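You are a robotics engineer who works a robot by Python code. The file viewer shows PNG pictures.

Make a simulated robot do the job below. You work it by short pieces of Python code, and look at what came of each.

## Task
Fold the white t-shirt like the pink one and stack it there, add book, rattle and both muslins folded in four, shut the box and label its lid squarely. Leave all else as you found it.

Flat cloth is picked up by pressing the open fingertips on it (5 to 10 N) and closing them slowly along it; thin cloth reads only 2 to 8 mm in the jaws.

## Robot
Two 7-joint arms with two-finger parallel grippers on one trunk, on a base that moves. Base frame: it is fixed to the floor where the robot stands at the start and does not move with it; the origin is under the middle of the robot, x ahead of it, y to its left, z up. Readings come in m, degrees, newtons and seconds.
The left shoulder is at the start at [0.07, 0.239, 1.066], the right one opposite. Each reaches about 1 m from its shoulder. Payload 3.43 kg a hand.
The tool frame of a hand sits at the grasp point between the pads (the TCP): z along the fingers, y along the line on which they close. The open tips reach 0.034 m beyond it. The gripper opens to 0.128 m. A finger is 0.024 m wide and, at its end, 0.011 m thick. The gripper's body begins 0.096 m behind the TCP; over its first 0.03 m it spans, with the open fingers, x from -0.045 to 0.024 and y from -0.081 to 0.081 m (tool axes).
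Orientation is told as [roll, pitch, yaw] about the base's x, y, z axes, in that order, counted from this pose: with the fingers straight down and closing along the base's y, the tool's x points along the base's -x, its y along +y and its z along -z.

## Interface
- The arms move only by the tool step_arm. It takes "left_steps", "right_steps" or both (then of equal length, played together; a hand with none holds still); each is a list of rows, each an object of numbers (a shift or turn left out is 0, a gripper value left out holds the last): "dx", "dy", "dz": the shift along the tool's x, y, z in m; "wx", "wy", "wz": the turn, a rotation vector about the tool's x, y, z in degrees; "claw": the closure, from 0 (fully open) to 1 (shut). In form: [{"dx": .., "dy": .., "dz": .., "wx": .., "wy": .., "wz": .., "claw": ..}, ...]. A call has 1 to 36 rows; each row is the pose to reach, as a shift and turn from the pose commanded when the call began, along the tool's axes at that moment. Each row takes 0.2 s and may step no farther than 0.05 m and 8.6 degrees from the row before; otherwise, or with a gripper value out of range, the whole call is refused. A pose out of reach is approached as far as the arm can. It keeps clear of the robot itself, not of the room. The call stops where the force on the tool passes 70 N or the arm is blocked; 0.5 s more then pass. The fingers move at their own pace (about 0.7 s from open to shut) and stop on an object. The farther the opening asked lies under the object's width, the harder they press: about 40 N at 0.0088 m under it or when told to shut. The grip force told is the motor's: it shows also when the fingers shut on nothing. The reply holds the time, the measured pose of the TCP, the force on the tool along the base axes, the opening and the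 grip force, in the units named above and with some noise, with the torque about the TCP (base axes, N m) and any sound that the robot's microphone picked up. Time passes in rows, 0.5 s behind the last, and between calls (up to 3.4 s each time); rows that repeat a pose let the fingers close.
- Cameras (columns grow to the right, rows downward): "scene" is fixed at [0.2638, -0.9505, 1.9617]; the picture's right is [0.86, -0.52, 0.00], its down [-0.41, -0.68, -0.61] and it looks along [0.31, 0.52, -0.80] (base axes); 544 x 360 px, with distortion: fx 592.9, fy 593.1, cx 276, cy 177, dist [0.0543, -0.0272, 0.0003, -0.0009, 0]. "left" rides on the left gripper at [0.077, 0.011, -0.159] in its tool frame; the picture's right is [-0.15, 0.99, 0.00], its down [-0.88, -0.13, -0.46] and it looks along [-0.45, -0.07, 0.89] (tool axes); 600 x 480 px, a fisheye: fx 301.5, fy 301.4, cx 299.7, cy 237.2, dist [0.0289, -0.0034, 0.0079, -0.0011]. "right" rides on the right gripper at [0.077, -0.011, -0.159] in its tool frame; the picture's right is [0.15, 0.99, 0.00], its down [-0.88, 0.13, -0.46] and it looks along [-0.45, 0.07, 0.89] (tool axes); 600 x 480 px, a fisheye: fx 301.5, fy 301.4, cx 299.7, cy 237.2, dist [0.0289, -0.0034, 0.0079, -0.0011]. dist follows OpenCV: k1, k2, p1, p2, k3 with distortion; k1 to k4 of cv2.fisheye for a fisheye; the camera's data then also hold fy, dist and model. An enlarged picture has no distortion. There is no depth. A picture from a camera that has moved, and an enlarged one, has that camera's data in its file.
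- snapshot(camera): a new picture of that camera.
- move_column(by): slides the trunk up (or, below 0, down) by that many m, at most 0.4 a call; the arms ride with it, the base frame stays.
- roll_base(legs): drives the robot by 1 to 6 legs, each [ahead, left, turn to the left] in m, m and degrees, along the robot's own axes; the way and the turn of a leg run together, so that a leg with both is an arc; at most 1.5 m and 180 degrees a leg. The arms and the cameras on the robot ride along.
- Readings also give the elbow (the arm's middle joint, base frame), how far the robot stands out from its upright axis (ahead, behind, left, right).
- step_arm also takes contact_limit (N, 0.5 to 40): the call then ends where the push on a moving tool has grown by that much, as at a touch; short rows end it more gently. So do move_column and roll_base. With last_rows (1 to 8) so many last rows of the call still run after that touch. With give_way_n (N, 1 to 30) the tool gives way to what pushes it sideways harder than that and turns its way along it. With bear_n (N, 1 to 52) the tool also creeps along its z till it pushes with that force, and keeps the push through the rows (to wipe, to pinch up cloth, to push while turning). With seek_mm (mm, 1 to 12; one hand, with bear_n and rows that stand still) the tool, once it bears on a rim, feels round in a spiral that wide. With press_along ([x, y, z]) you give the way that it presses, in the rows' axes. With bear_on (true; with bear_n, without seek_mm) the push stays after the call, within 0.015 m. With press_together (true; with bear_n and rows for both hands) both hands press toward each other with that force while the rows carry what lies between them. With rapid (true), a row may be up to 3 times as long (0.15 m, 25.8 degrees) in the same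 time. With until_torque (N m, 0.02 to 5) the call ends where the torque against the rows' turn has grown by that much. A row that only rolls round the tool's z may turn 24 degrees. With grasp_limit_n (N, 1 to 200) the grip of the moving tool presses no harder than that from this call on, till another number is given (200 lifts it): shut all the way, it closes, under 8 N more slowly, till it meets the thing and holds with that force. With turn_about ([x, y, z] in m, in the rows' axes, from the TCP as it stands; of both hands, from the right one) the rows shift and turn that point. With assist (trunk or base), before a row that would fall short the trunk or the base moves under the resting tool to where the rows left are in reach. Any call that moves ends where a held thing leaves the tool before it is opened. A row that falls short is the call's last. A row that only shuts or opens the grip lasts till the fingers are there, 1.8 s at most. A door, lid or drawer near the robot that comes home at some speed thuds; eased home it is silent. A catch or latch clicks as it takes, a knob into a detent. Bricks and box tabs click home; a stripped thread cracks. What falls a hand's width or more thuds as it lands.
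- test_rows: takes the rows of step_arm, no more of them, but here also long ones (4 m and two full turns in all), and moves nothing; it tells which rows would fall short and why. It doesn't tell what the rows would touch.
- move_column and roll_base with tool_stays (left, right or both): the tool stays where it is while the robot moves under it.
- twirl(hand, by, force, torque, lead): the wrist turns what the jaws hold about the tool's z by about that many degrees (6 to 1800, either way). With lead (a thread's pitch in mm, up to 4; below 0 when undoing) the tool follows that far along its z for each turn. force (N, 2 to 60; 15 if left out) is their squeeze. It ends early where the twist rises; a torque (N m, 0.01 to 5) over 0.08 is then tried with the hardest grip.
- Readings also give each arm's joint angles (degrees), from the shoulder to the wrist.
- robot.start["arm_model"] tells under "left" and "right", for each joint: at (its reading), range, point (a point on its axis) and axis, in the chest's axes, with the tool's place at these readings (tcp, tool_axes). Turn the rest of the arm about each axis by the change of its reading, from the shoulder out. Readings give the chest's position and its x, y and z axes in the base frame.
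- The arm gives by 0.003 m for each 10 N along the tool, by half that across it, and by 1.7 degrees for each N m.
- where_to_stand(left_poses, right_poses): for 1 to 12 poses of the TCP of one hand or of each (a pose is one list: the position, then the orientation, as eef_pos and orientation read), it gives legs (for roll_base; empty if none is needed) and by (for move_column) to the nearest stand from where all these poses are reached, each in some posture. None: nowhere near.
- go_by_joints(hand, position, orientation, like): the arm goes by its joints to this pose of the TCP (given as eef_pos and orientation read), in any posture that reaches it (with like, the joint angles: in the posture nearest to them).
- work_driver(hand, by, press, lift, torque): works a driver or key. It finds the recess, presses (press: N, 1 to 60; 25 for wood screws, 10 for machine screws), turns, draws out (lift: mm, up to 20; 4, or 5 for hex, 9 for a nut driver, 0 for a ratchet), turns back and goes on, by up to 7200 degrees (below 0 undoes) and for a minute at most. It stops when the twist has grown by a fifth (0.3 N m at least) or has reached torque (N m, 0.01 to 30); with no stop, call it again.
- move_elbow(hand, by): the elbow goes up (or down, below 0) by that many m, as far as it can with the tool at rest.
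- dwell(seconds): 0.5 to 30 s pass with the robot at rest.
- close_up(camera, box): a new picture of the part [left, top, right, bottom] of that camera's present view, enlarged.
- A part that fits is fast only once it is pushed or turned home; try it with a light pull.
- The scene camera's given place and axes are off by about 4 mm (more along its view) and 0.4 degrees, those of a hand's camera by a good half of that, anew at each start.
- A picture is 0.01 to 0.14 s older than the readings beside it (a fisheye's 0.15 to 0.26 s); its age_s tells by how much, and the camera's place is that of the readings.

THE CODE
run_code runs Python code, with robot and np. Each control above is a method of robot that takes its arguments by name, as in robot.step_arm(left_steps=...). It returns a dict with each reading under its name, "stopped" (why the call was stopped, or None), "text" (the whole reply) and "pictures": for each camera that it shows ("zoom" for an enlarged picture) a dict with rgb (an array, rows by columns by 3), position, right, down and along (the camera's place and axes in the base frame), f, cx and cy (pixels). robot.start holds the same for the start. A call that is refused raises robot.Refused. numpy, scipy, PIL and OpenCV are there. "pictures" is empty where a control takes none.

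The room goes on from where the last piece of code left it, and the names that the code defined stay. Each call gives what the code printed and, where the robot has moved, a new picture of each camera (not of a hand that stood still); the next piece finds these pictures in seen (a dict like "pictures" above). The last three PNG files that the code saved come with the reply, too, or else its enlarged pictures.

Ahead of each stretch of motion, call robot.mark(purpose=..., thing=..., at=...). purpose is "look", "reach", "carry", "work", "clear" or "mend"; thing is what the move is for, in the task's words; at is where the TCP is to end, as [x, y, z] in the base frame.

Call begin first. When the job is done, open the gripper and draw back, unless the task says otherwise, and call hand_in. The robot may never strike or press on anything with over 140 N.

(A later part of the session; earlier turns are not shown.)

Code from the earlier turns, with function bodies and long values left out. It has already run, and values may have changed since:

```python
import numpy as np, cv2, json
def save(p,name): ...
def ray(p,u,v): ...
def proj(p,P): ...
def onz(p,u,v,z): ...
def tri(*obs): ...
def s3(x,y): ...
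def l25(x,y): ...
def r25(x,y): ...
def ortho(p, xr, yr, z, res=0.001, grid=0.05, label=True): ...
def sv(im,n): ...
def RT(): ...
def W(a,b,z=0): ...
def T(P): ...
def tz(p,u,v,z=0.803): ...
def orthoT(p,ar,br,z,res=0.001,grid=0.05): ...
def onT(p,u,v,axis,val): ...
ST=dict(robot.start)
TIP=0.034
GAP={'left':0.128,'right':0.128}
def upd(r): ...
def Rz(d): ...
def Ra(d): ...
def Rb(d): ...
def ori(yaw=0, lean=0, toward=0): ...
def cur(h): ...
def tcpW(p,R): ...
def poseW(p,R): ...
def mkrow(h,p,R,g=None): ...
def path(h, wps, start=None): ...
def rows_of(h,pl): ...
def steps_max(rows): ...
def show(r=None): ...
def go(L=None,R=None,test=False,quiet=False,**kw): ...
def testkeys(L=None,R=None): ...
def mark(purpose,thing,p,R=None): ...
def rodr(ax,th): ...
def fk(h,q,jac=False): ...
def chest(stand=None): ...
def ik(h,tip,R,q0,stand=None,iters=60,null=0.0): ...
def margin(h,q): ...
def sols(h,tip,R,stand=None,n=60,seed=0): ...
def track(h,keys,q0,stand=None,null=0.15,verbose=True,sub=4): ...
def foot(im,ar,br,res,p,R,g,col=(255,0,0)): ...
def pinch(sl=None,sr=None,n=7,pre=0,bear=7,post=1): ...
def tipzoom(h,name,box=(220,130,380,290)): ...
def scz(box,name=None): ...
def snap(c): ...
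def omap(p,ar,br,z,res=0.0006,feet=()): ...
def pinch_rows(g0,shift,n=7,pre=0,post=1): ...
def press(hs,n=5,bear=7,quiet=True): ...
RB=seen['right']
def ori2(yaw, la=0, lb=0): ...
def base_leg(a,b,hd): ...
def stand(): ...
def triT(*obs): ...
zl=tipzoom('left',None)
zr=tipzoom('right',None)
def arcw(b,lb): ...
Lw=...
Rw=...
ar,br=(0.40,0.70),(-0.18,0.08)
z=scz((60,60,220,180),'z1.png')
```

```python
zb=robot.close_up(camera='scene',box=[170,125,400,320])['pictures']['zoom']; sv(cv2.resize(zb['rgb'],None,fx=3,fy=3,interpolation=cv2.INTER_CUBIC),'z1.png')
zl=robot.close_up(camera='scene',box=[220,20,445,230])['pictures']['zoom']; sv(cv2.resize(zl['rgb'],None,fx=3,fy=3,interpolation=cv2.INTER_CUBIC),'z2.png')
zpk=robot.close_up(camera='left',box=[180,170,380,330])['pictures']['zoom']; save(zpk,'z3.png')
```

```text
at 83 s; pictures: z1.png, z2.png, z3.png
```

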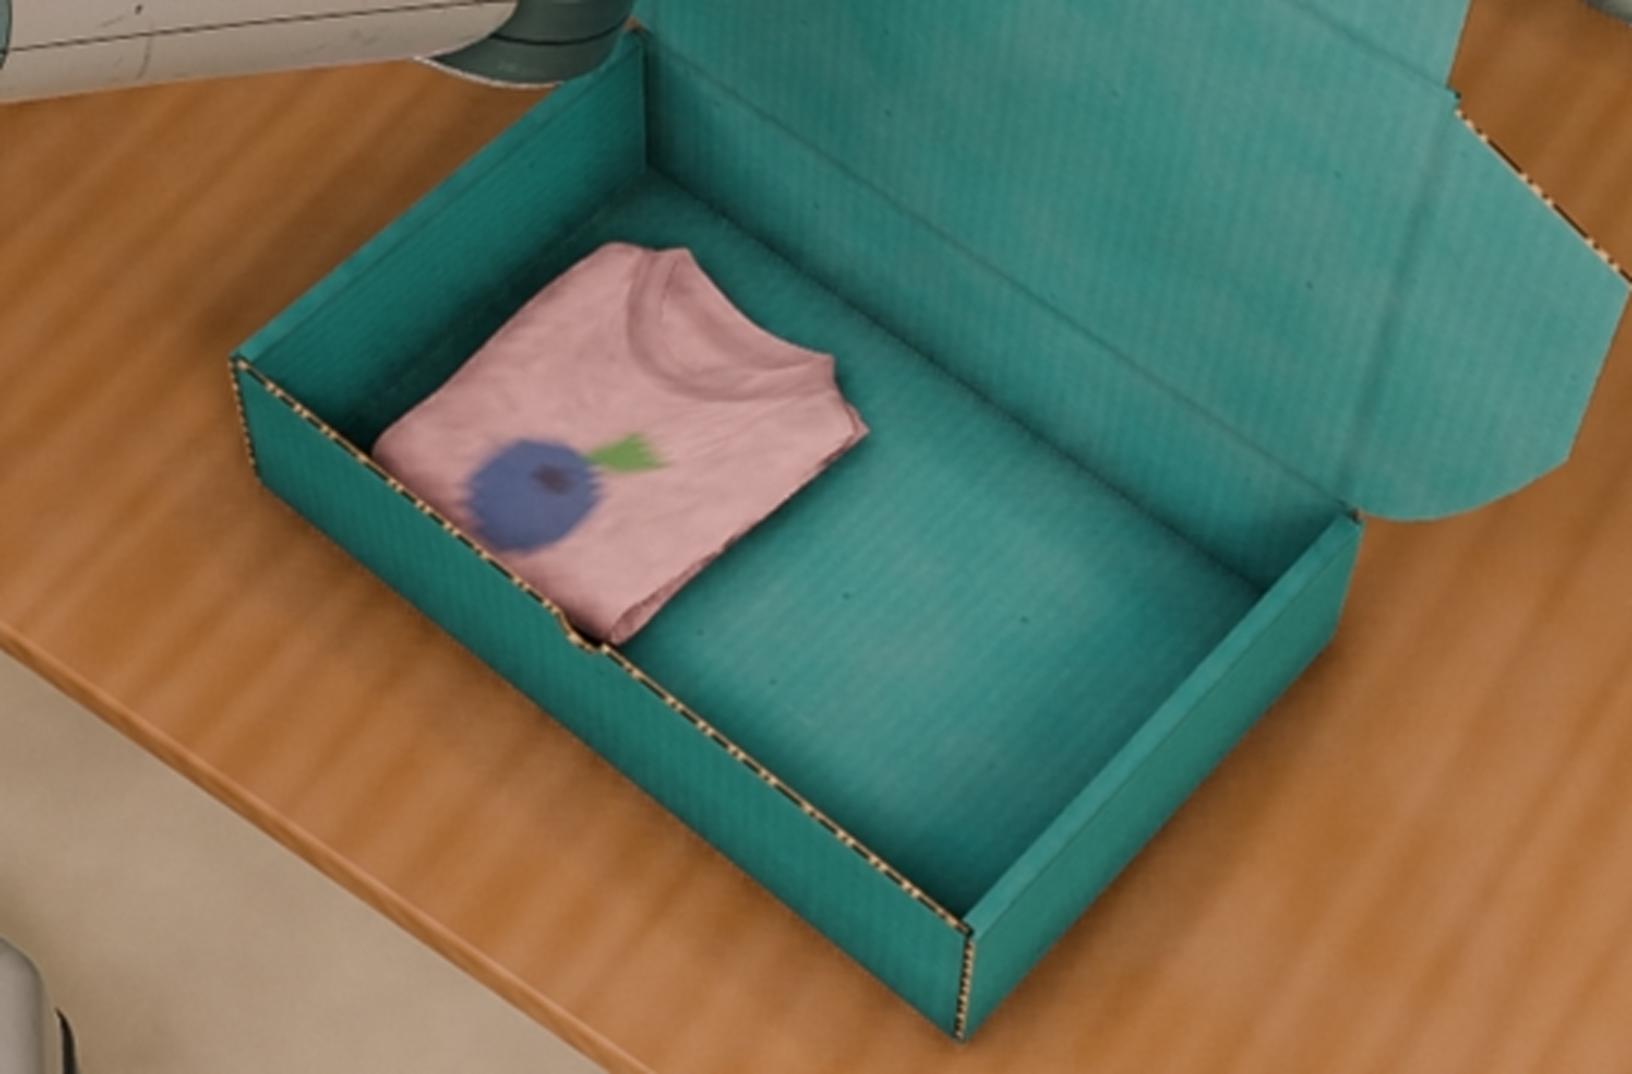

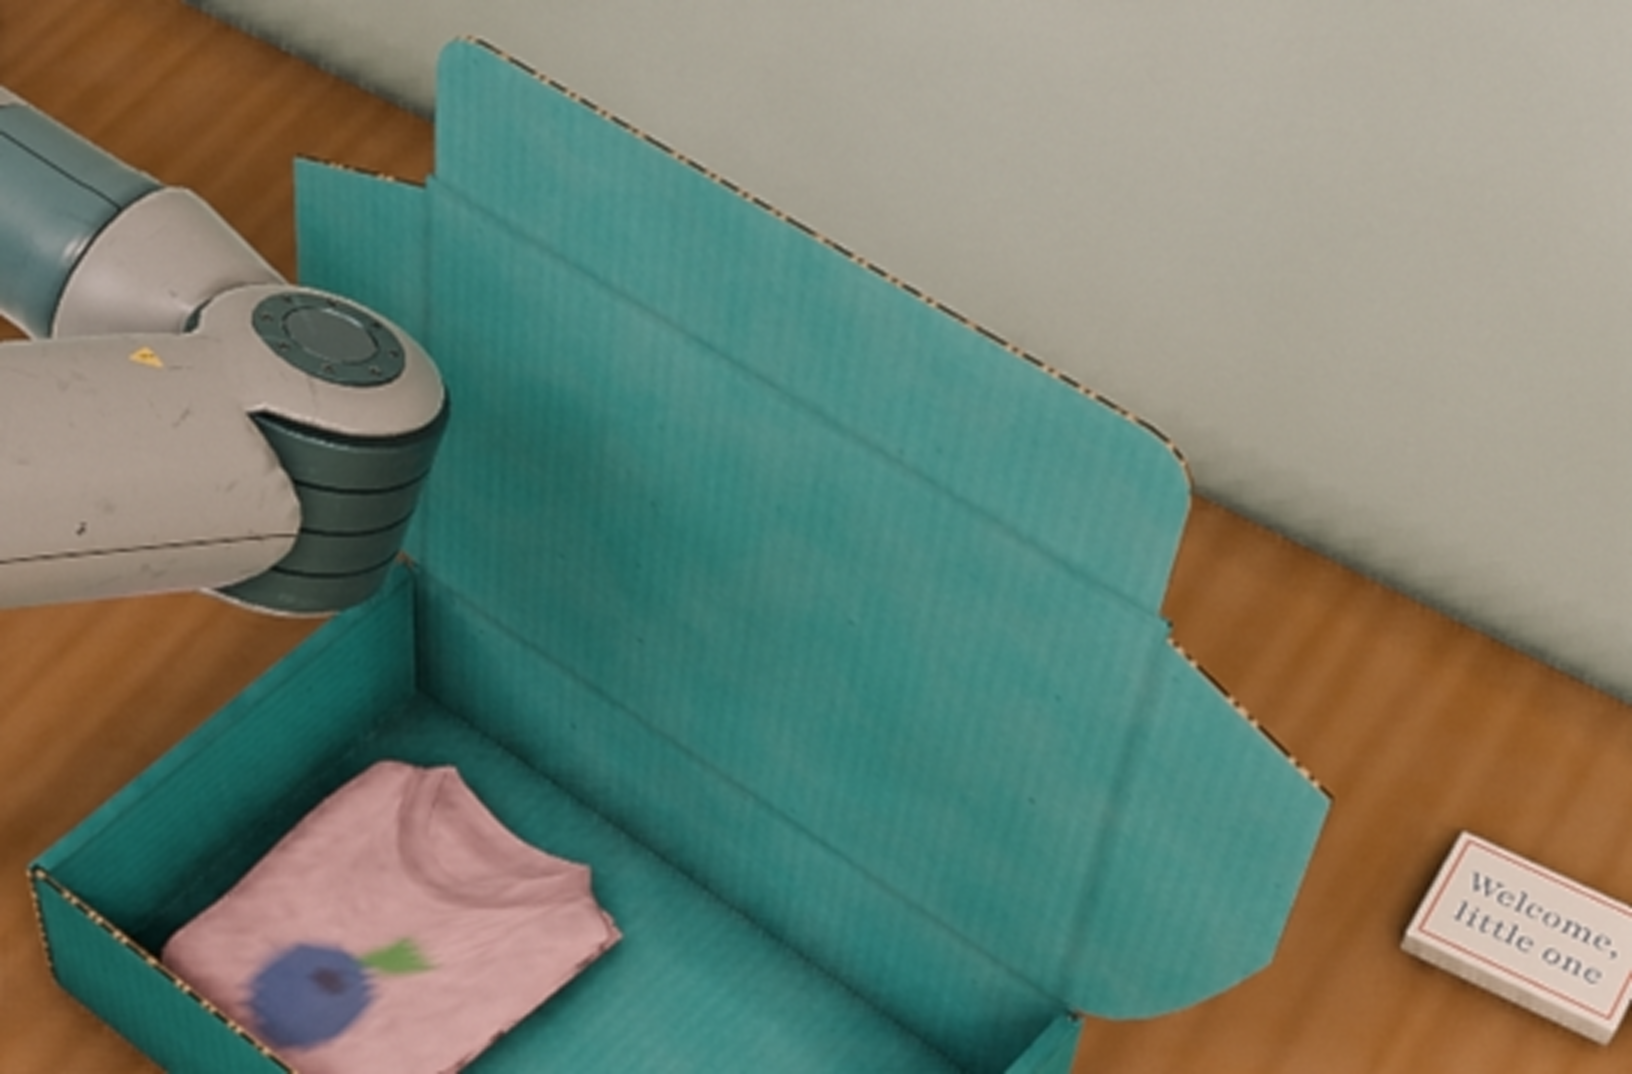

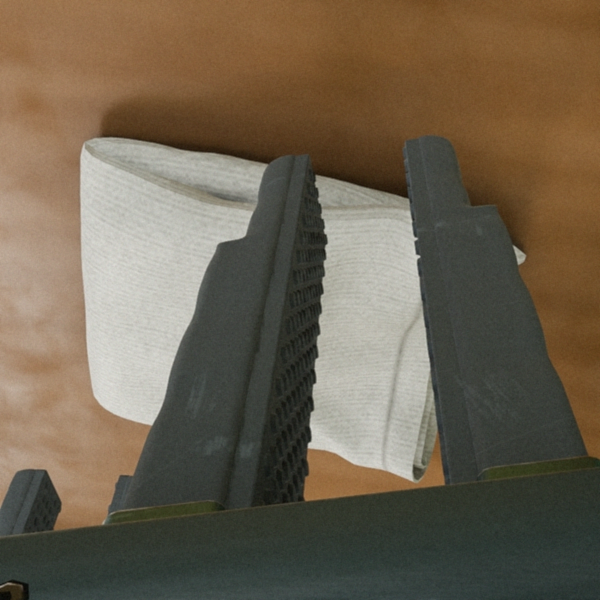

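```python
def u3(p,x,y,k=3): return (p,(x+.5)/k-.5,(y+.5)/k-.5)
C={n:tz(*u3(zb,*uv),0.889) for n,uv in dict(FL=(232,357),BL=(634,26),BR=(1362,513),FR=(972,935)).items()}
print(C, 'bot',tz(*u3(zb,961,1042),0.80),tz(*u3(zb,257,484),0.80))
ctr=np.mean(list(C.values()),0); d=(C['FL']-C['FR'])+(C['BL']-C['BR']); ang=np.degrees(np.arctan2(-d[0],d[1])); print(ctr,ang,np.linalg.norm(C['FL']-C['FR']),np.linalg.norm(C['FL']-C['BL']),np.linalg.norm(C['FR']-C['BR']))
BOX=dict(c=np.array([ctr[0],ctr[1],0]),ang=ang)
def Bx(x,y,z=0): return BOX['c']+Rz(BOX['ang'])@np.array([x,y,z],float)
def toB(P): return (np.asarray(P)-BOX['c'])@Rz(BOX['ang'])
def onB(p,u,v,axis,val):
    o,d=ray(p,u,v); o=toB(T(o)); d=T(d)@Rz(BOX['ang']); return (o+d*(val-o[axis])/d[axis]).round(4)
print('lid corners',onB(*u3(zl,428,176),0,0.118),onB(*u3(zl,1168,622),0,0.118),'hinge',onB(*u3(zl,410,560),0,0.118),onB(*u3(zl,1072,1010),0,0.118))
print('flap',onB(*u3(zl,470,36),0,0.118),onB(*u3(zl,1160,430),0,0.118))
for x in (0.118,0.11,0.10,0.09): print(x,'wing L',onB(*u3(zl,295,157),0,x),'wing R',onB(*u3(zl,1331,797),0,x),onB(*u3(zl,1272,963),0,x))
print('pink',[toB(tz(*u3(zb,*uv),0.818)).round(3) for uv in((372,445),(615,241),(688,248),(832,355),(869,431),(618,642))])
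print('floor corner',toB(tz(*u3(zb,648,166),0.803)))
```

```text
{'FL': array([ 0.3782, -0.3424,  0.889 ]), 'BL': array([ 0.6167, -0.3651,  0.889 ]), 'BR': array([ 0.5811, -0.7505,  0.889 ]), 'FR': array([ 0.3414, -0.7275,  0.889 ])} bot [ 0.3411 -0.728   0.8   ] [ 0.3762 -0.343   0.8   ]
[ 0.47935  -0.546375  0.889   ] -5.368033670085447 0.38685430073866317 0.2395778370384039 0.24080093438356917
lid corners [0.118  0.1677 1.1402] [ 0.118  -0.1893  1.1392] hinge [0.118  0.1878 0.8947] [ 0.118  -0.1907  0.8908]
flap [0.118  0.1433 1.2229] [ 0.118  -0.1694  1.2228]
0.118 wing L [0.118  0.2449 1.1063] wing R [ 0.118  -0.266   1.1029] [ 0.118  -0.2653  0.9978]
0.11 wing L [0.11   0.2364 1.1163] wing R [ 0.11   -0.2686  1.1129] [ 0.11   -0.2679  1.0091]
0.1 wing L [0.1    0.2256 1.1288] wing R [ 0.1    -0.2718  1.1255] [ 0.1    -0.2711  1.0232]
0.09 wing L [0.09   0.2149 1.1414] wing R [ 0.09   -0.275   1.1381] [ 0.09   -0.2744  1.0374]
pink [array([-0.083,  0.16 ,  0.818]), array([0.066, 0.158, 0.818]), array([0.084, 0.131, 0.818]), array([0.082, 0.045, 0.818]), array([0.062, 0.007, 0.818]), array([-0.085,  0.016,  0.818])]
floor corner [0.11587658 0.18472573 0.803     ]
at 83 s; pictures: none, as the robot has not moved
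```

```python
def grid_pts(o,u,v,st=0.008):
    nu=max(2,int(np.linalg.norm(u)/st)+1);nv=max(2,int(np.linalg.norm(v)/st)+1)
    return np.array([np.array(o)+np.array(u)*i+np.array(v)*j for i in np.linspace(0,1,nu) for j in np.linspace(0,1,nv)])
def obstacles(lid=True):
    O={}
    w=[grid_pts((-.12,-.193,.8),(0,.386,0),(0,0,.089)),grid_pts((.119,-.193,.8),(0,.386,0),(0,0,.089))]
    for y in(.193,.181,-.181,-.193): w.append(grid_pts((-.12,y,.8),(.24,0,0),(0,0,.089)))
    O['walls']=np.vstack(w)
    if lid:
        O['lid']=np.vstack([grid_pts((.119,-.185,.889),(0,.37,0),(.014,0,.318)),grid_pts((.119,-.265,.90),(0,.53,0),(.006,0,.22))])
    for k in O: O[k]=O[k]@Rz(BOX['ang']).T+BOX['c']
    O['disp']=np.vstack([grid_pts((.675,-.47,.875),(.11,0,0),(0,.13,0))]+[grid_pts((a,-.47,.8),(0,.13,0),(0,0,.075)) for a in(.675,.785)]+[grid_pts((.675,b,.8),(.11,0,0),(0,0,.075)) for b in(-.47,-.34)])
    O['wall']=grid_pts((.962,-1.3,.8),(0,1.9,0),(0,0,.7),0.03)
    return O
OB=obstacles()
def seg_d(P,a,b):
    d=b-a; t=np.clip((P-a)@d/max(d@d,1e-12),0,1); return np.linalg.norm(P-a-t[:,None]*d,axis=1)
def box_d(Q,lo,hi):
    d=np.maximum(np.array(lo)-Q,Q-np.array(hi)); return np.linalg.norm(np.maximum(d,0),axis=1)+np.minimum(d.max(1),0)
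def parts_d(h,P,tip,R,g,pts):
    Q=(P-(np.array(tip)-TIP*R[:,2]))@R; s=1 if h=='left' else -1; yy=max(0.072,g/2+0.017)
    D=dict(body=box_d(Q,(-.045,-yy,-.155),(.026,yy,-.096)),block=box_d(Q,(-.068,-.025,-.18),(0,.025,-.11)),cam=np.minimum(np.linalg.norm(Q-[.086,s*.012,-.175],axis=1)-.028,seg_d(Q,np.array([0,0,-.175]),np.array([.08,s*.012,-.175]))-.012))
    fs=[]
    for sg in(1,-1):
        Qs=Q*[1,sg,1]; fs+= [box_d(Qs,(-.012,g/2,0.0),(.012,g/2+.011,.034)),box_d(Qs,(-.013,g/2,-.096),(.013,g/2+.019,0.0))]
    D['fing']=np.min(fs,0)
    if pts is not None:
        D['upper']=seg_d(P,pts[1],pts[3])-.07; D['fore']=np.minimum(seg_d(P,pts[3],pts[4])-.062,seg_d(P,pts[4],pts[5])-.05)
        D['wrist']=np.minimum(np.linalg.norm(P-pts[5],axis=1)-.062,seg_d(P,pts[5],np.array(tip)-.18*R[:,2])-.045)
    return D
def clear(h,pl,stand_=None,q0=None,thr=0.03,obs=None,every=1,null=0.0):
    q=np.array(ST[h+'_joint angles'] if q0 is None else q0,float); best={}; mm=(999,0,0); emax=0
    for i,(p,R,g) in enumerate(pl):
        q,e,pts=ik(h,p,R,q,stand_,iters=40,null=null); emax=max(emax,e); m=margin(h,q)
        if m.min()<mm[0]: mm=(round(m.min()),int(m.argmin())+1,i+1)
        if i%every and i<len(pl)-1: continue
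        for n,P in (OB if obs is None else obs).items():
            for k,d in parts_d(h,P,p,R,g,pts).items():
                if d.min()<best.get((n,k),(9,))[0]: best[(n,k)]=(round(float(d.min()),3),i+1)
    print(h,'ikerr',round(emax,4),'margin(deg,joint,row)',mm,'qend',q.round(0),'elb',pts[3].round(2),'|',{n+'-'+k:v for (n,k),v in best.items() if v[0]<thr})
    return q
def edge_pose(a,b_in,g,phi,yaw=0,dz=0.0,s=1):
    R=Rz(yaw)@ori2(0,0,s*phi); ph=np.radians(phi)
    return np.array([a,b_in,0])+Rz(yaw)@np.array([0,s*g/2*np.cos(ph),0.7995+(g/2+0.011)*np.sin(ph)+dz]),R
pG,RG=edge_pose(0.548,-0.018,0.046,15); print(pG)
A=BOX['ang']
def Rbx(yaw=0,la=0,lb=0): return Rz(BOX['ang'])@ori2(yaw,la,lb)
W1=[(7,(0.535,-0.02,0.895),ori2(-30,0,6),0.046),(5,pG+[0,0.003,0.035],RG,0.046),(3,pG,RG,None)]
W2=[(5,(0.548,-0.01,0.81),ori2(0,0,24),0.015),(5,(0.546,-0.04,0.88),ori2(0,0,12),None),(5,(0.54,-0.11,0.96),ori2(0,0,0),None),(6,(0.50,-0.27,1.04),Rbx(0),None),(5,Bx(0,0.15,1.03),Rbx(0),None),(5,Bx(0,0.13,0.95),Rbx(0,0,-10),None),(5,Bx(0,0.03,0.86),Rbx(0,0,-45),None)]
clear('right',path('right',W1+W2),thr=0.05);
```

```text
[0.548      0.00421629 0.80829985]
right ikerr 0.0364 margin(deg,joint,row) (0, 7, 50) qend [   1.   56.    1.   83.  -78.   89. -172.] elb [ 0.13 -0.64  1.08] | {}
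at 83 s; pictures: none, as the robot has not moved
```

```python
print('wall/floor',tz(RB,420,60,0),tz(RB,405,115,0))
mark('reach','white t-shirt',pG,RG)
Rw=[(7,(0.535,-0.022,0.895),ori2(-33,0,5),0.046),(6,pG+[0,0.003,0.04],RG,0.046)]
Lw=[(6,(0.50,0.19,0.93),ori2(-64,-4,16),None),(7,(0.43,0.25,0.94),ori2(-58,-10,20),None)]
go(Lw,Rw,test=True); clear('right',path('right',Rw)); 
r=go(Lw,Rw)
ar,br=(0.42,0.70),(-0.18,0.10)
ft=[(pG,RG,0.046)]
sv(np.hstack([omap(snap('left'),ar,br,0.815,0.0005,ft),omap(snap('right'),ar,br,0.815,0.0005,ft)]),'o1.png')
```

```text
wall/floor [0.0018 0.78   0.    ] [0.2399 0.7608 0.    ]
{'left_steps': (13, (np.float64(0.0264), np.float64(1.44))), 'right_steps': (13, (np.float64(0.0123), np.float64(6.97)))}
every row is in reach
right ikerr 0.0 margin(deg,joint,row) (21, 6, 9) qend [  73.    0. -100.   84. -107.   94.  -92.] elb [ 0.5  -0.25  1.18] | {}
left tip [0.4297 0.2502 0.9408] z [ 0.16 -0.34 -0.93] y [ 0.87  0.5  -0.03] F [-0.5  0.2 -0.8] gap 0.0215 gf 0.0 J [80.3, 78.6, -104.2, 137.7, 72.1, -53.9, 1.0] elb [0.2  0.61 1.29]
right tip [0.5482 0.0077 0.8491] z [-0.   -0.26 -0.97] y [-0.    0.97 -0.26] F [-0.8  0.6 -0.3] gap 0.0459 gf 0.1 J [73.4, 0.2, -100.1, 84.8, -106.6, 93.8, -92.0] elb [ 0.5  -0.25  1.19]
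t 86.6 stopped None
  > left joints allow a turn about the tool's z of: [170.0, -170.0]
  > right joints allow a turn about the tool's z of: [270.0, -80.0]
at 87 s; pictures: scene, right, left, o1.png
```

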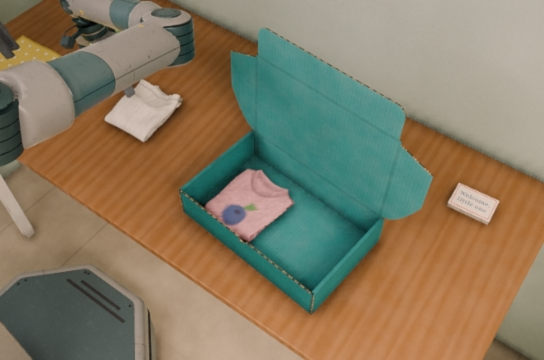

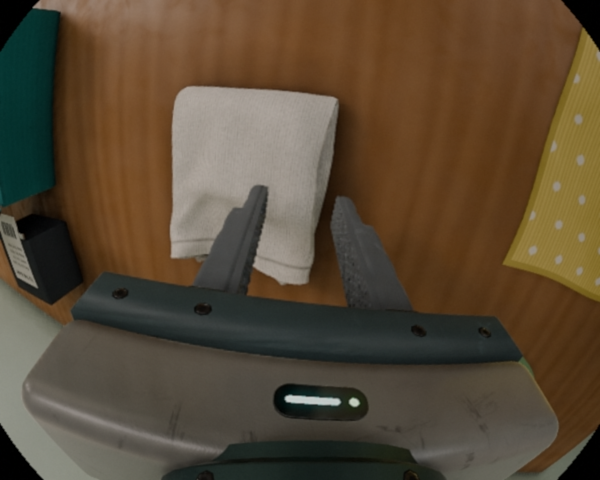

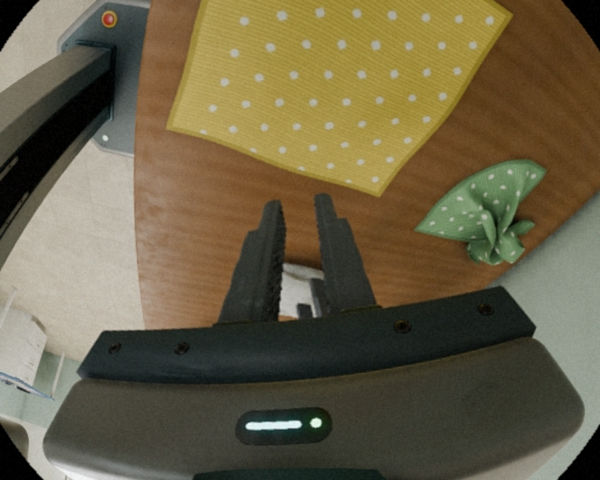

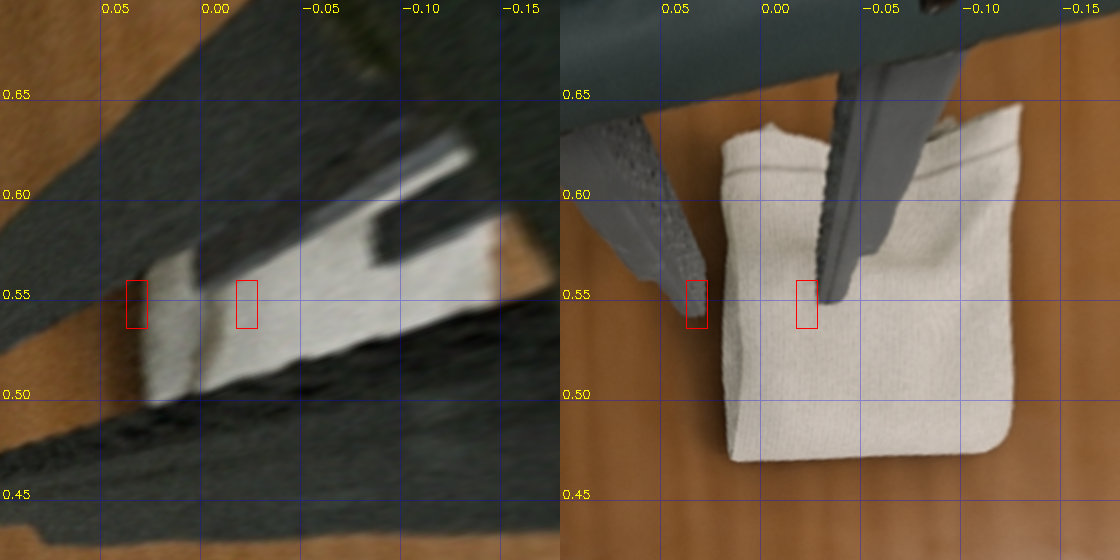

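```python
r=go(None,[(5,pG+[0,0,0.002],RG,None)],quiet=True)
r=press(['right'],n=5,bear=7,quiet=False); print(ST['right_torque'])
zr=tipzoom('right','z1.png',(170,90,400,290))
```

```text
left tip [0.4294 0.2502 0.9407] z [ 0.16 -0.34 -0.93] y [ 0.87  0.5  -0.03] F [-0.3 -0.1 -0.6] gap 0.0215 gf 0.0 J [80.3, 78.5, -104.2, 137.6, 72.1, -53.8, 1.0] elb [0.2  0.61 1.29]
right tip [0.5477 0.0035 0.8089] z [-0.   -0.25 -0.97] y [ 0.    0.97 -0.25] F [-0.7  1.2  7. ] gap 0.0459 gf 0.1 J [70.5, 0.2, -102.2, 82.0, -109.2, 90.4, -93.1] elb [ 0.5  -0.25  1.16]
t 90.0 stopped None
  > right joints allow a turn about the tool's z of: [280.0, -80.0]
[0.04, -0.03, 0.0]
at 90 s; pictures: scene, right, z1.png
```

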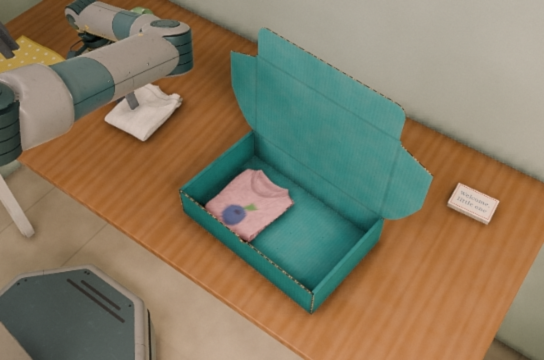

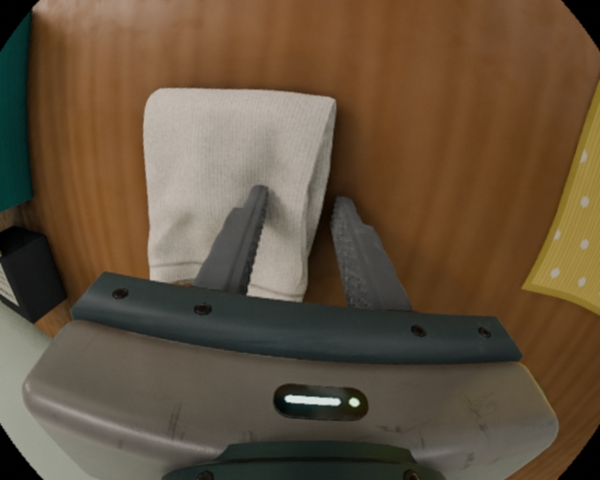

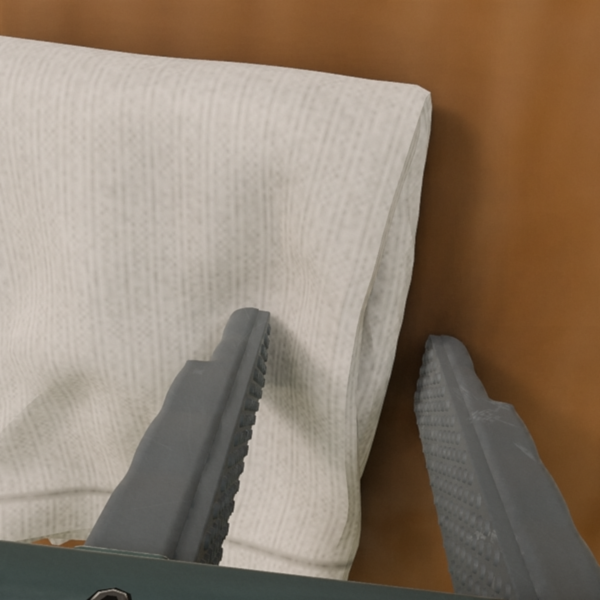

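```python
mark('work','white t-shirt',(0.548,-0.01,0.81))
wp=[]
for g,ph in((0.039,16),(0.032,17.5),(0.025,19.5),(0.018,22)):
    p,R=edge_pose(0.548,-0.0187,g,ph,dz=0.0006); wp.append((1,p,R,g))
p,R=edge_pose(0.548,-0.0187,0.012,24,dz=0.0006); wp.append((1,p,R,0.0)); wp.append((2,p,R,None))
r=go(None,wp,bear_n=9)
zr=tipzoom('right',None,(170,90,400,290)); zs_=scz((95,70,195,150)); sv(np.hstack([zr['rgb'],cv2.resize(zs_['rgb'],(910,600))]),'z1.png')
```

```text
left tip [0.4295 0.2503 0.9408] z [ 0.16 -0.34 -0.93] y [ 0.87  0.5  -0.03] F [-0.  -0.1 -0.3] gap 0.0215 gf 0.0 J [80.3, 78.5, -104.2, 137.6, 72.1, -53.9, 1.0] elb [0.2  0.61 1.29]
right tip [ 0.5482 -0.0116  0.8095] z [ 0.   -0.41 -0.91] y [ 0.    0.91 -0.41] F [-1.3  3.5  8.5] gap 0.007 gf 22.9 J [70.9, -4.4, -105.5, 76.2, -107.8, 96.6, -93.7] elb [ 0.49 -0.22  1.17]
t 92.3 stopped None
  > right joints allow a turn about the tool's z of: [270.0, -80.0]
at 93 s; pictures: scene, right, z1.png
```

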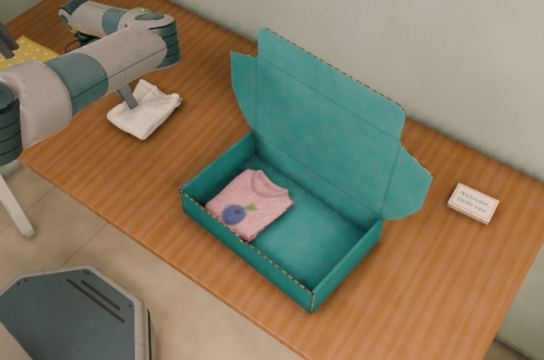

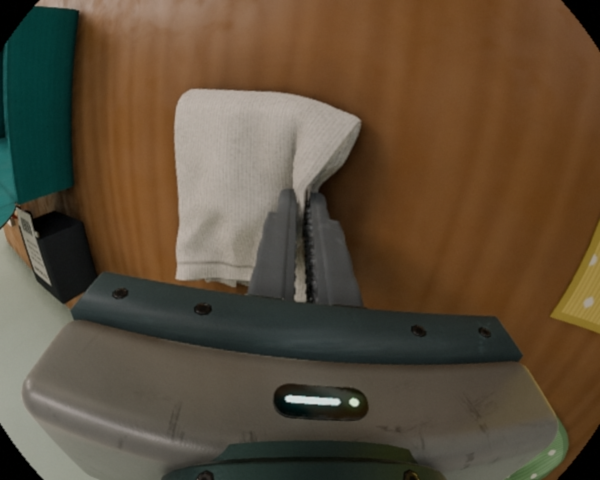

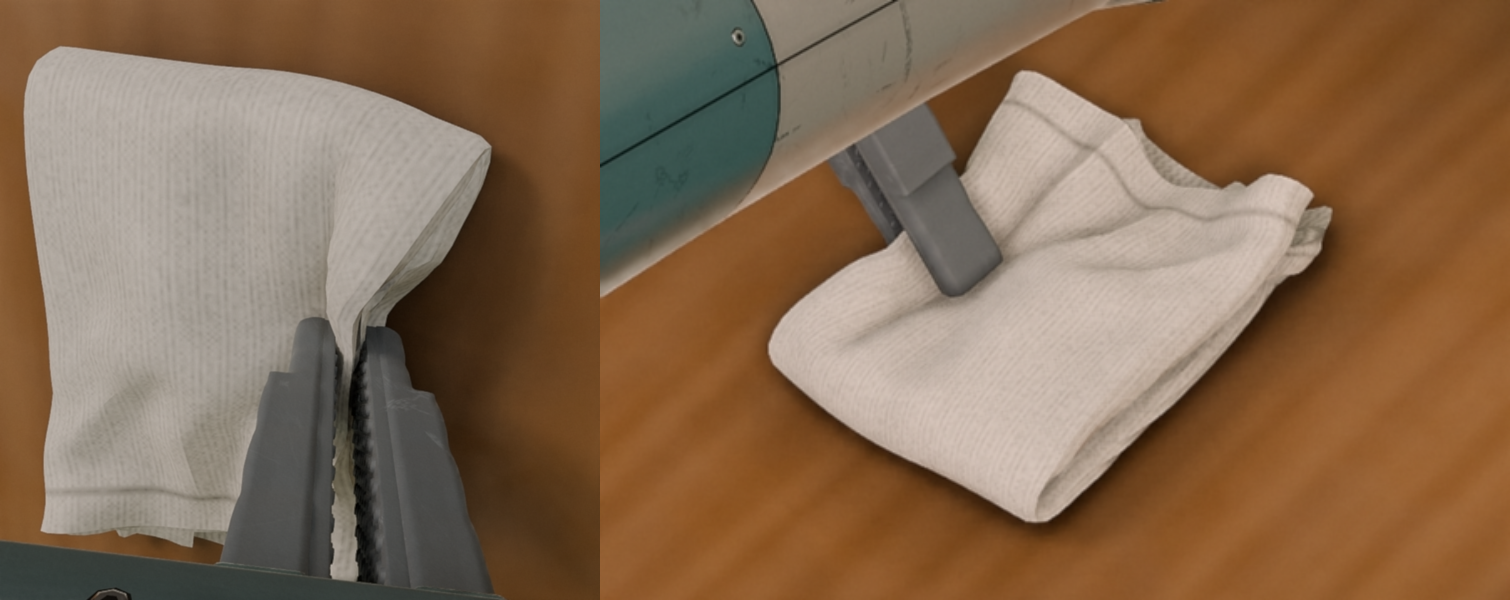

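```python
mark('carry','white t-shirt',Bx(0,0.03,0.86),Rbx(0,0,-45))
GAP['right']=0.0001
r=go([(4,None,None,0.09),(5,None,None,None)],[(4,(0.548,-0.018,0.845),ori2(0,0,20),0.0),(5,(0.547,-0.045,0.895),ori2(0,0,12),None)])
zr=tipzoom('right',None,(170,90,400,290)); zl=tipzoom('left',None,(240,220,370,340)); zs_=scz((90,50,200,150)); sv(np.hstack([zr['rgb'],zl['rgb'],cv2.resize(zs_['rgb'],(910,600))]),'z1.png')
```

```text
left tip [0.4299 0.2496 0.9404] z [ 0.16 -0.34 -0.93] y [ 0.87  0.5  -0.03] F [-0.6 -0.3 -0.4] gap 0.0903 gf 0.0 J [80.1, 78.6, -104.2, 137.8, 71.4, -53.8, 1.4] elb [0.2  0.61 1.29]
right tip [ 0.5474 -0.0472  0.8917] z [-0.   -0.21 -0.98] y [-0.    0.98 -0.21] F [-0.5  0.6 -0.6] gap 0.0067 gf 21.1 J [77.1, 10.0, -97.9, 97.2, -104.2, 93.7, -90.5] elb [ 0.51 -0.32  1.21]
t 96.5 stopped None
  > left joints allow a turn about the tool's z of: [170.0, -170.0]
  > right joints allow a turn about the tool's z of: [270.0, -80.0]
at 97 s; pictures: scene, right, left
```

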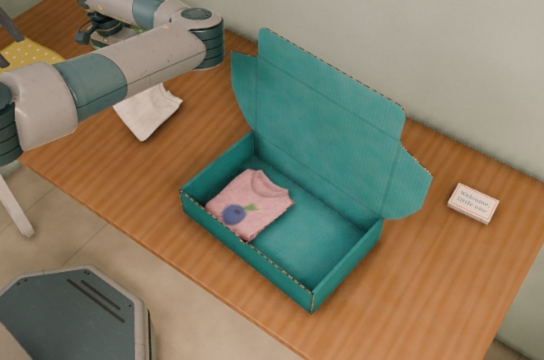

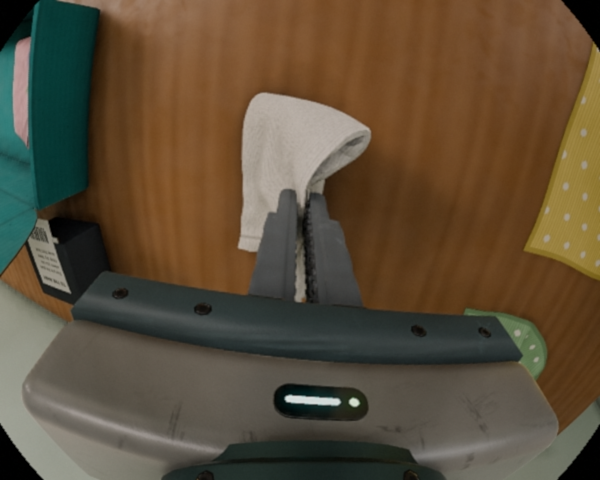

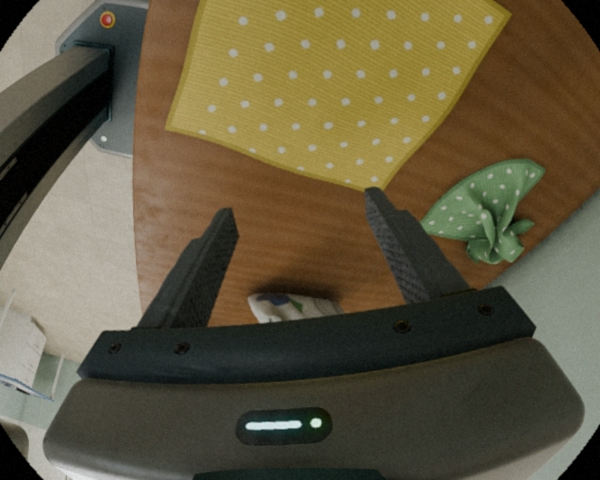

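View /workdir/runs/start0/z1.png

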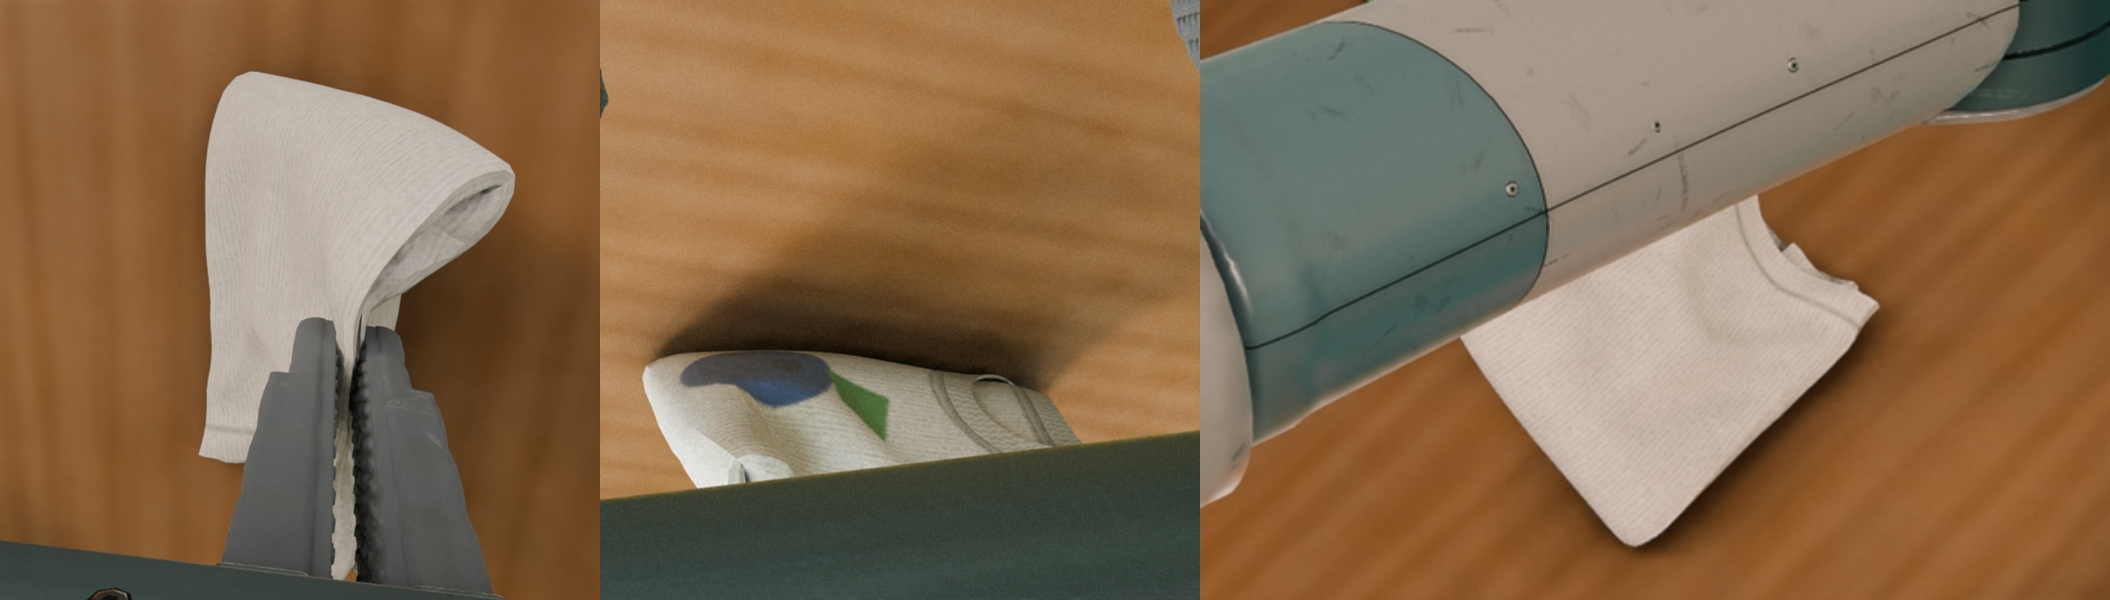

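```python
XG=-0.013
W2=[(4,(0.54,-0.10,0.975),ori2(0,0,3),None),(5,(0.497,-0.25,1.035),Rbx(0),None),(5,Bx(XG,0.155,1.025),Rbx(0,0,-4),None),(4,Bx(XG,0.158,0.965),Rbx(0,0,-8),None)]
W3=[(3,Bx(XG,0.150,0.928),Rbx(0,0,-14),None),(4,Bx(XG,0.105,0.905),Rbx(0,0,-30),None),(5,Bx(XG,0.050,0.852),Rbx(0,0,-50),None),(4,Bx(XG,0.0,0.875),Rbx(0,0,-50),0.03)]
go(None,W2+W3,test=True); clear('right',path('right',W2+W3),thr=0.04);
```

```text
{'right_steps': (34, (np.float64(0.038), np.float64(4.0)))}
right hand would fall short: row 27, 29, 30, 31, 32, 33, 34 (row 27: joint 7 at its end (1 is at the shoulder); short by 0.006 m and 1.0 degrees; another posture of the arm reaches the last pose; with assist the robot looks for a place from which the rows are in reach)
right ikerr 0.0485 margin(deg,joint,row) (0, 7, 27) qend [   4.   45.   21.   76.  -90.  110. -172.] elb [ 0.15 -0.59  1.02] | {'walls-body': (0.034, 34)}
at 97 s; pictures: scene
```

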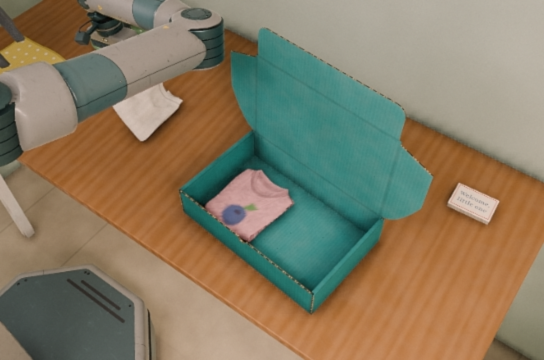

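```python
a0,b0=stand()[0]; zc_=ST['chest position'][2]
hov=Bx(XG,0.155,1.025); db=-0.30
Wl=[(4,(0.53,-0.085,0.975),ori2(-1,0,3),None),(4,(hov[0],hov[1]-db,1.025),Rbx(0,0,-3),None)]
q1=clear('right',path('right',Wl),thr=0.04)
Wd=[(4,Bx(XG,0.158,0.965),Rbx(0,0,-8),None)]+W3
for f in np.linspace(0,1,4): clear('right',[(hov+[0,-db*(1-f),0],Rbx(0,0,-3),0.007)],stand_=(a0,b0+db*f,0.6,zc_),q0=q1,thr=0.06)
clear('right',path('right',Wd,start=(hov,Rbx(0,0,-3),0.007)),stand_=(a0,b0+db,0.6,zc_),q0=q1,thr=0.05);
```

```text
right ikerr 0.0 margin(deg,joint,row) (20, 4, 8) qend [ 83.  27. -85. 124. -95.  91. -77.] elb [ 0.49 -0.44  1.27] | {}
right ikerr 0.0 margin(deg,joint,row) (20, 4, 1) qend [ 83.  27. -86. 124. -95.  91. -78.] elb [ 0.49 -0.44  1.27] | {}
right ikerr 0.0 margin(deg,joint,row) (20, 4, 1) qend [ 83.  27. -86. 124. -95.  91. -78.] elb [ 0.49 -0.54  1.27] | {}
right ikerr 0.0 margin(deg,joint,row) (20, 4, 1) qend [ 83.  27. -86. 124. -95.  91. -78.] elb [ 0.49 -0.64  1.27] | {}
right ikerr 0.0 margin(deg,joint,row) (20, 4, 1) qend [ 83.  27. -86. 124. -95.  91. -78.] elb [ 0.49 -0.74  1.27] | {'lid-upper': (0.053, 1), 'lid-fore': (0.057, 1)}
right ikerr 0.0001 margin(deg,joint,row) (14, 7, 20) qend [  46.   69.  -82.  115.  -69.   33. -158.] elb [ 0.23 -0.97  1.19] | {'walls-body': (0.034, 20), 'walls-fing': (0.044, 8), 'lid-fore': (0.046, 3)}
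at 97 s; pictures: none, as the robot has not moved
```

```python
r=go(None,Wl,quiet=True)
r=upd(robot.roll_base(legs=[base_leg(a0,b0+db,0.6)])); show(r); print(stand(), toB(cur('right')[0]))
zr=tipzoom('right',None,(150,70,450,300)); zs_=scz((170,100,320,250)); sv(np.hstack([zr['rgb'],cv2.resize(zs_['rgb'],(910,600))]),'p1.png')
```

```text
left tip [ 0.4282 -0.0487  0.9402] z [ 0.16 -0.34 -0.93] y [ 0.87  0.5  -0.03] F [-0.6 -0.1 -0.7] gap 0.0903 gf 0.0 J [80.1, 78.7, -104.2, 137.6, 71.8, -53.6, 1.0] elb [0.2  0.31 1.29]
right tip [ 0.4791 -0.3888  1.025 ] z [ 0.    0.06 -1.  ] y [0.09 0.99 0.06] F [-0.5 -0.3 -0.1] gap 0.0067 gf 21.3 J [83.2, 26.4, -85.2, 124.5, -94.8, 91.7, -76.6] elb [ 0.49 -0.74  1.27]
t 101.6 stopped None
(array([ 0.023, -0.345]), 0.4, 1.3139) [-0.01496095  0.15683339  1.02495307]
at 102 s; pictures: scene, right, left, p1.png
```

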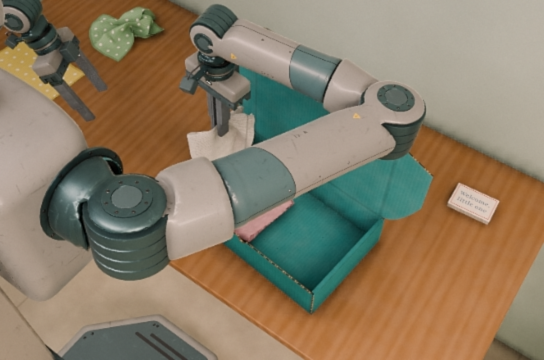

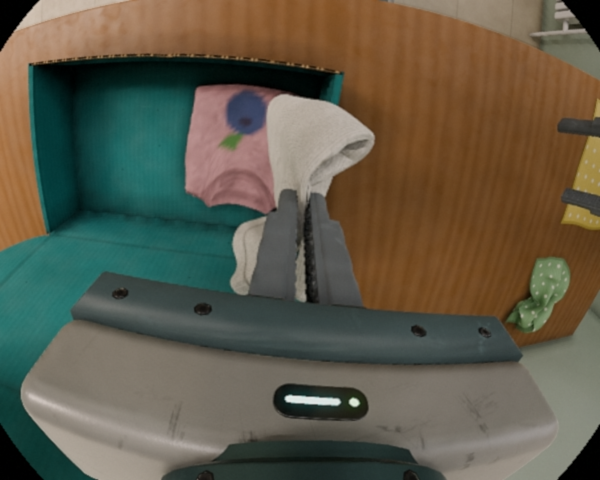

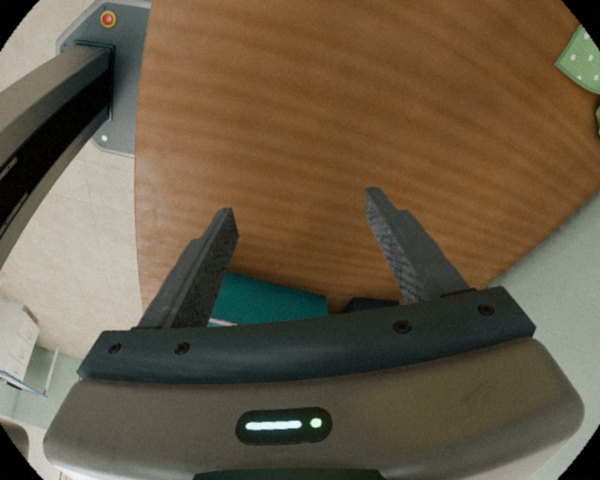

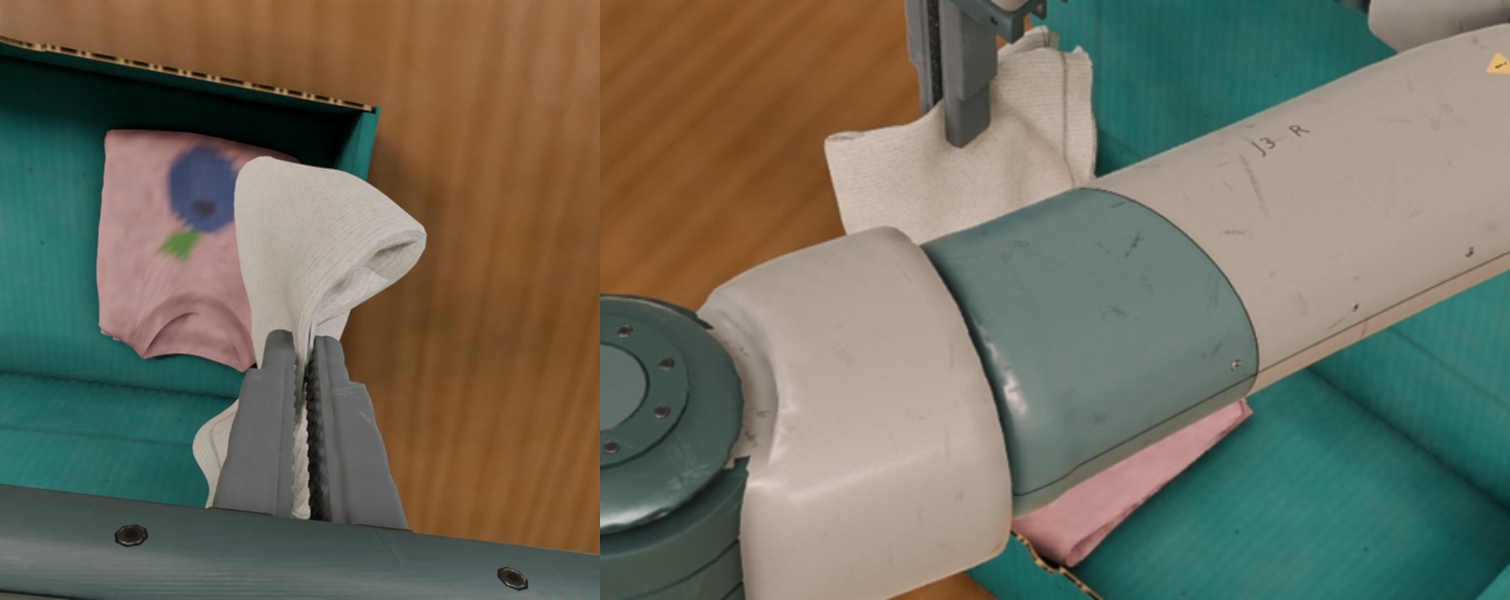

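```python
def bmap(p,xr,yr,z,res=0.0006,feet=()):
    q=dict(p); M=Rz(BOX['ang'])
    q['position']=W(*toB(T(p['position'])))
    for k in('right','down','along'): q[k]=W(*(T(p[k])@M))
    return omap(q,xr,yr,z,res,[(toB(f[0]),M.T@f[1],f[2]) for f in feet])
RC=seen['right']
sv(np.hstack([bmap(RC,(-.16,.16),(-.22,.26),0.818),bmap(RC,(-.16,.16),(-.22,.26),0.889)]),'p2.png')
for zz in(0.91,0.925): print(toB(tz(RC,272,100,zz)).round(3),toB(tz(RC,268,130,zz)).round(3),toB(tz(RC,276,190,zz)).round(3),toB(tz(RC,233,238,zz)).round(3))
print('near top corner',toB(triT((zr,425,235),(zs_,(826-600)*544/910,140*358/600))[0]).round(3))
```

```text
[-0.082  0.125  0.91 ] [-0.052  0.125  0.91 ] [0.011 0.141 0.91 ] [0.074 0.098 0.91 ]
[-0.083  0.126  0.925] [-0.054  0.125  0.925] [0.006 0.141 0.925] [0.066 0.1   0.925]
near top corner [-0.073  0.191  1.035]
at 102 s; pictures: p2.png
```

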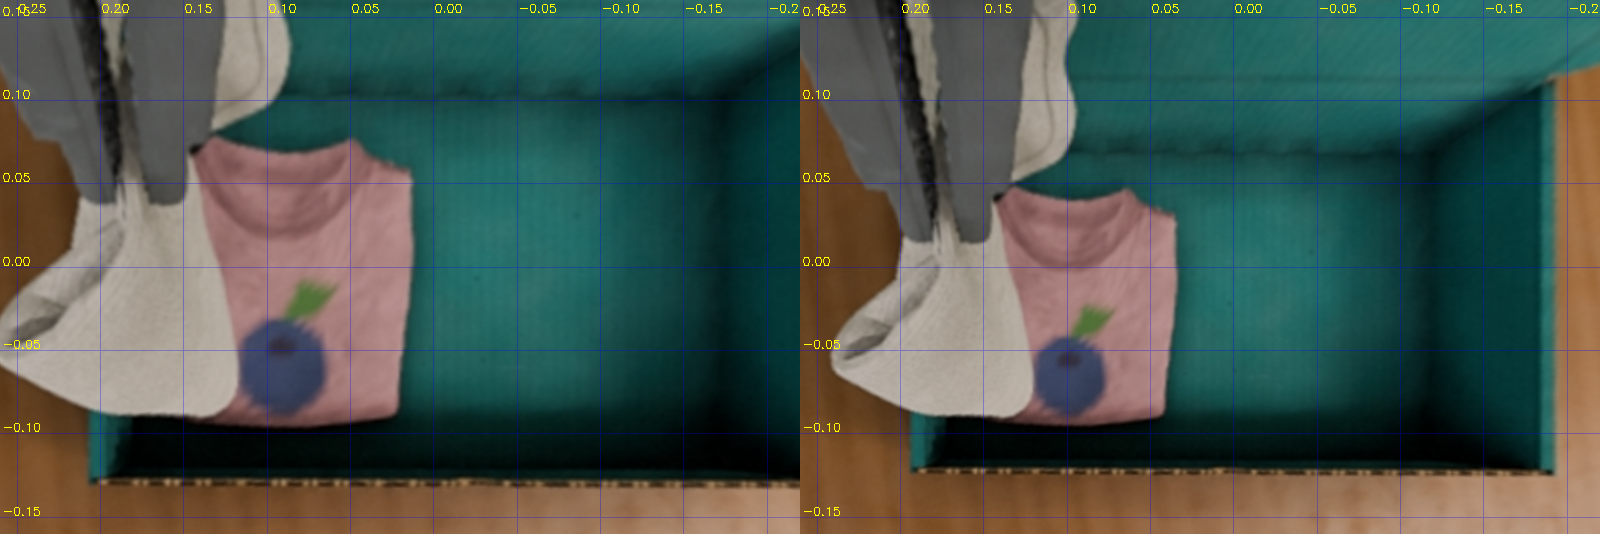

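```python
XG=-0.022
Wd=[(5,Bx(XG,0.215,1.003),Rbx(0,0,-26),None),(4,Bx(XG,0.195,0.955),Rbx(0,0,-38),None),(4,Bx(XG,0.145,0.912),Rbx(0,0,-47),None),(4,Bx(XG,0.098,0.875),Rbx(0,0,-52),None)]
We=[(5,Bx(XG,0.050,0.848),Rbx(0,0,-55),None),(3,Bx(XG,0.045,0.853),None,0.028),(4,Bx(XG,0.0,0.875),Rbx(0,0,-50),0.028)]
go(None,Wd+We,test=True); clear('right',path('right',Wd+We),thr=0.04);
```

```text
{'right_steps': (29, (np.float64(0.0191), np.float64(4.56)))}
every row is in reach
right ikerr 0.0 margin(deg,joint,row) (9, 7, 25) qend [  43.   70.  -78.  116.  -70.   34. -158.] elb [ 0.22 -0.97  1.19] | {'walls-body': (0.033, 25)}
at 105 s; pictures: scene
```

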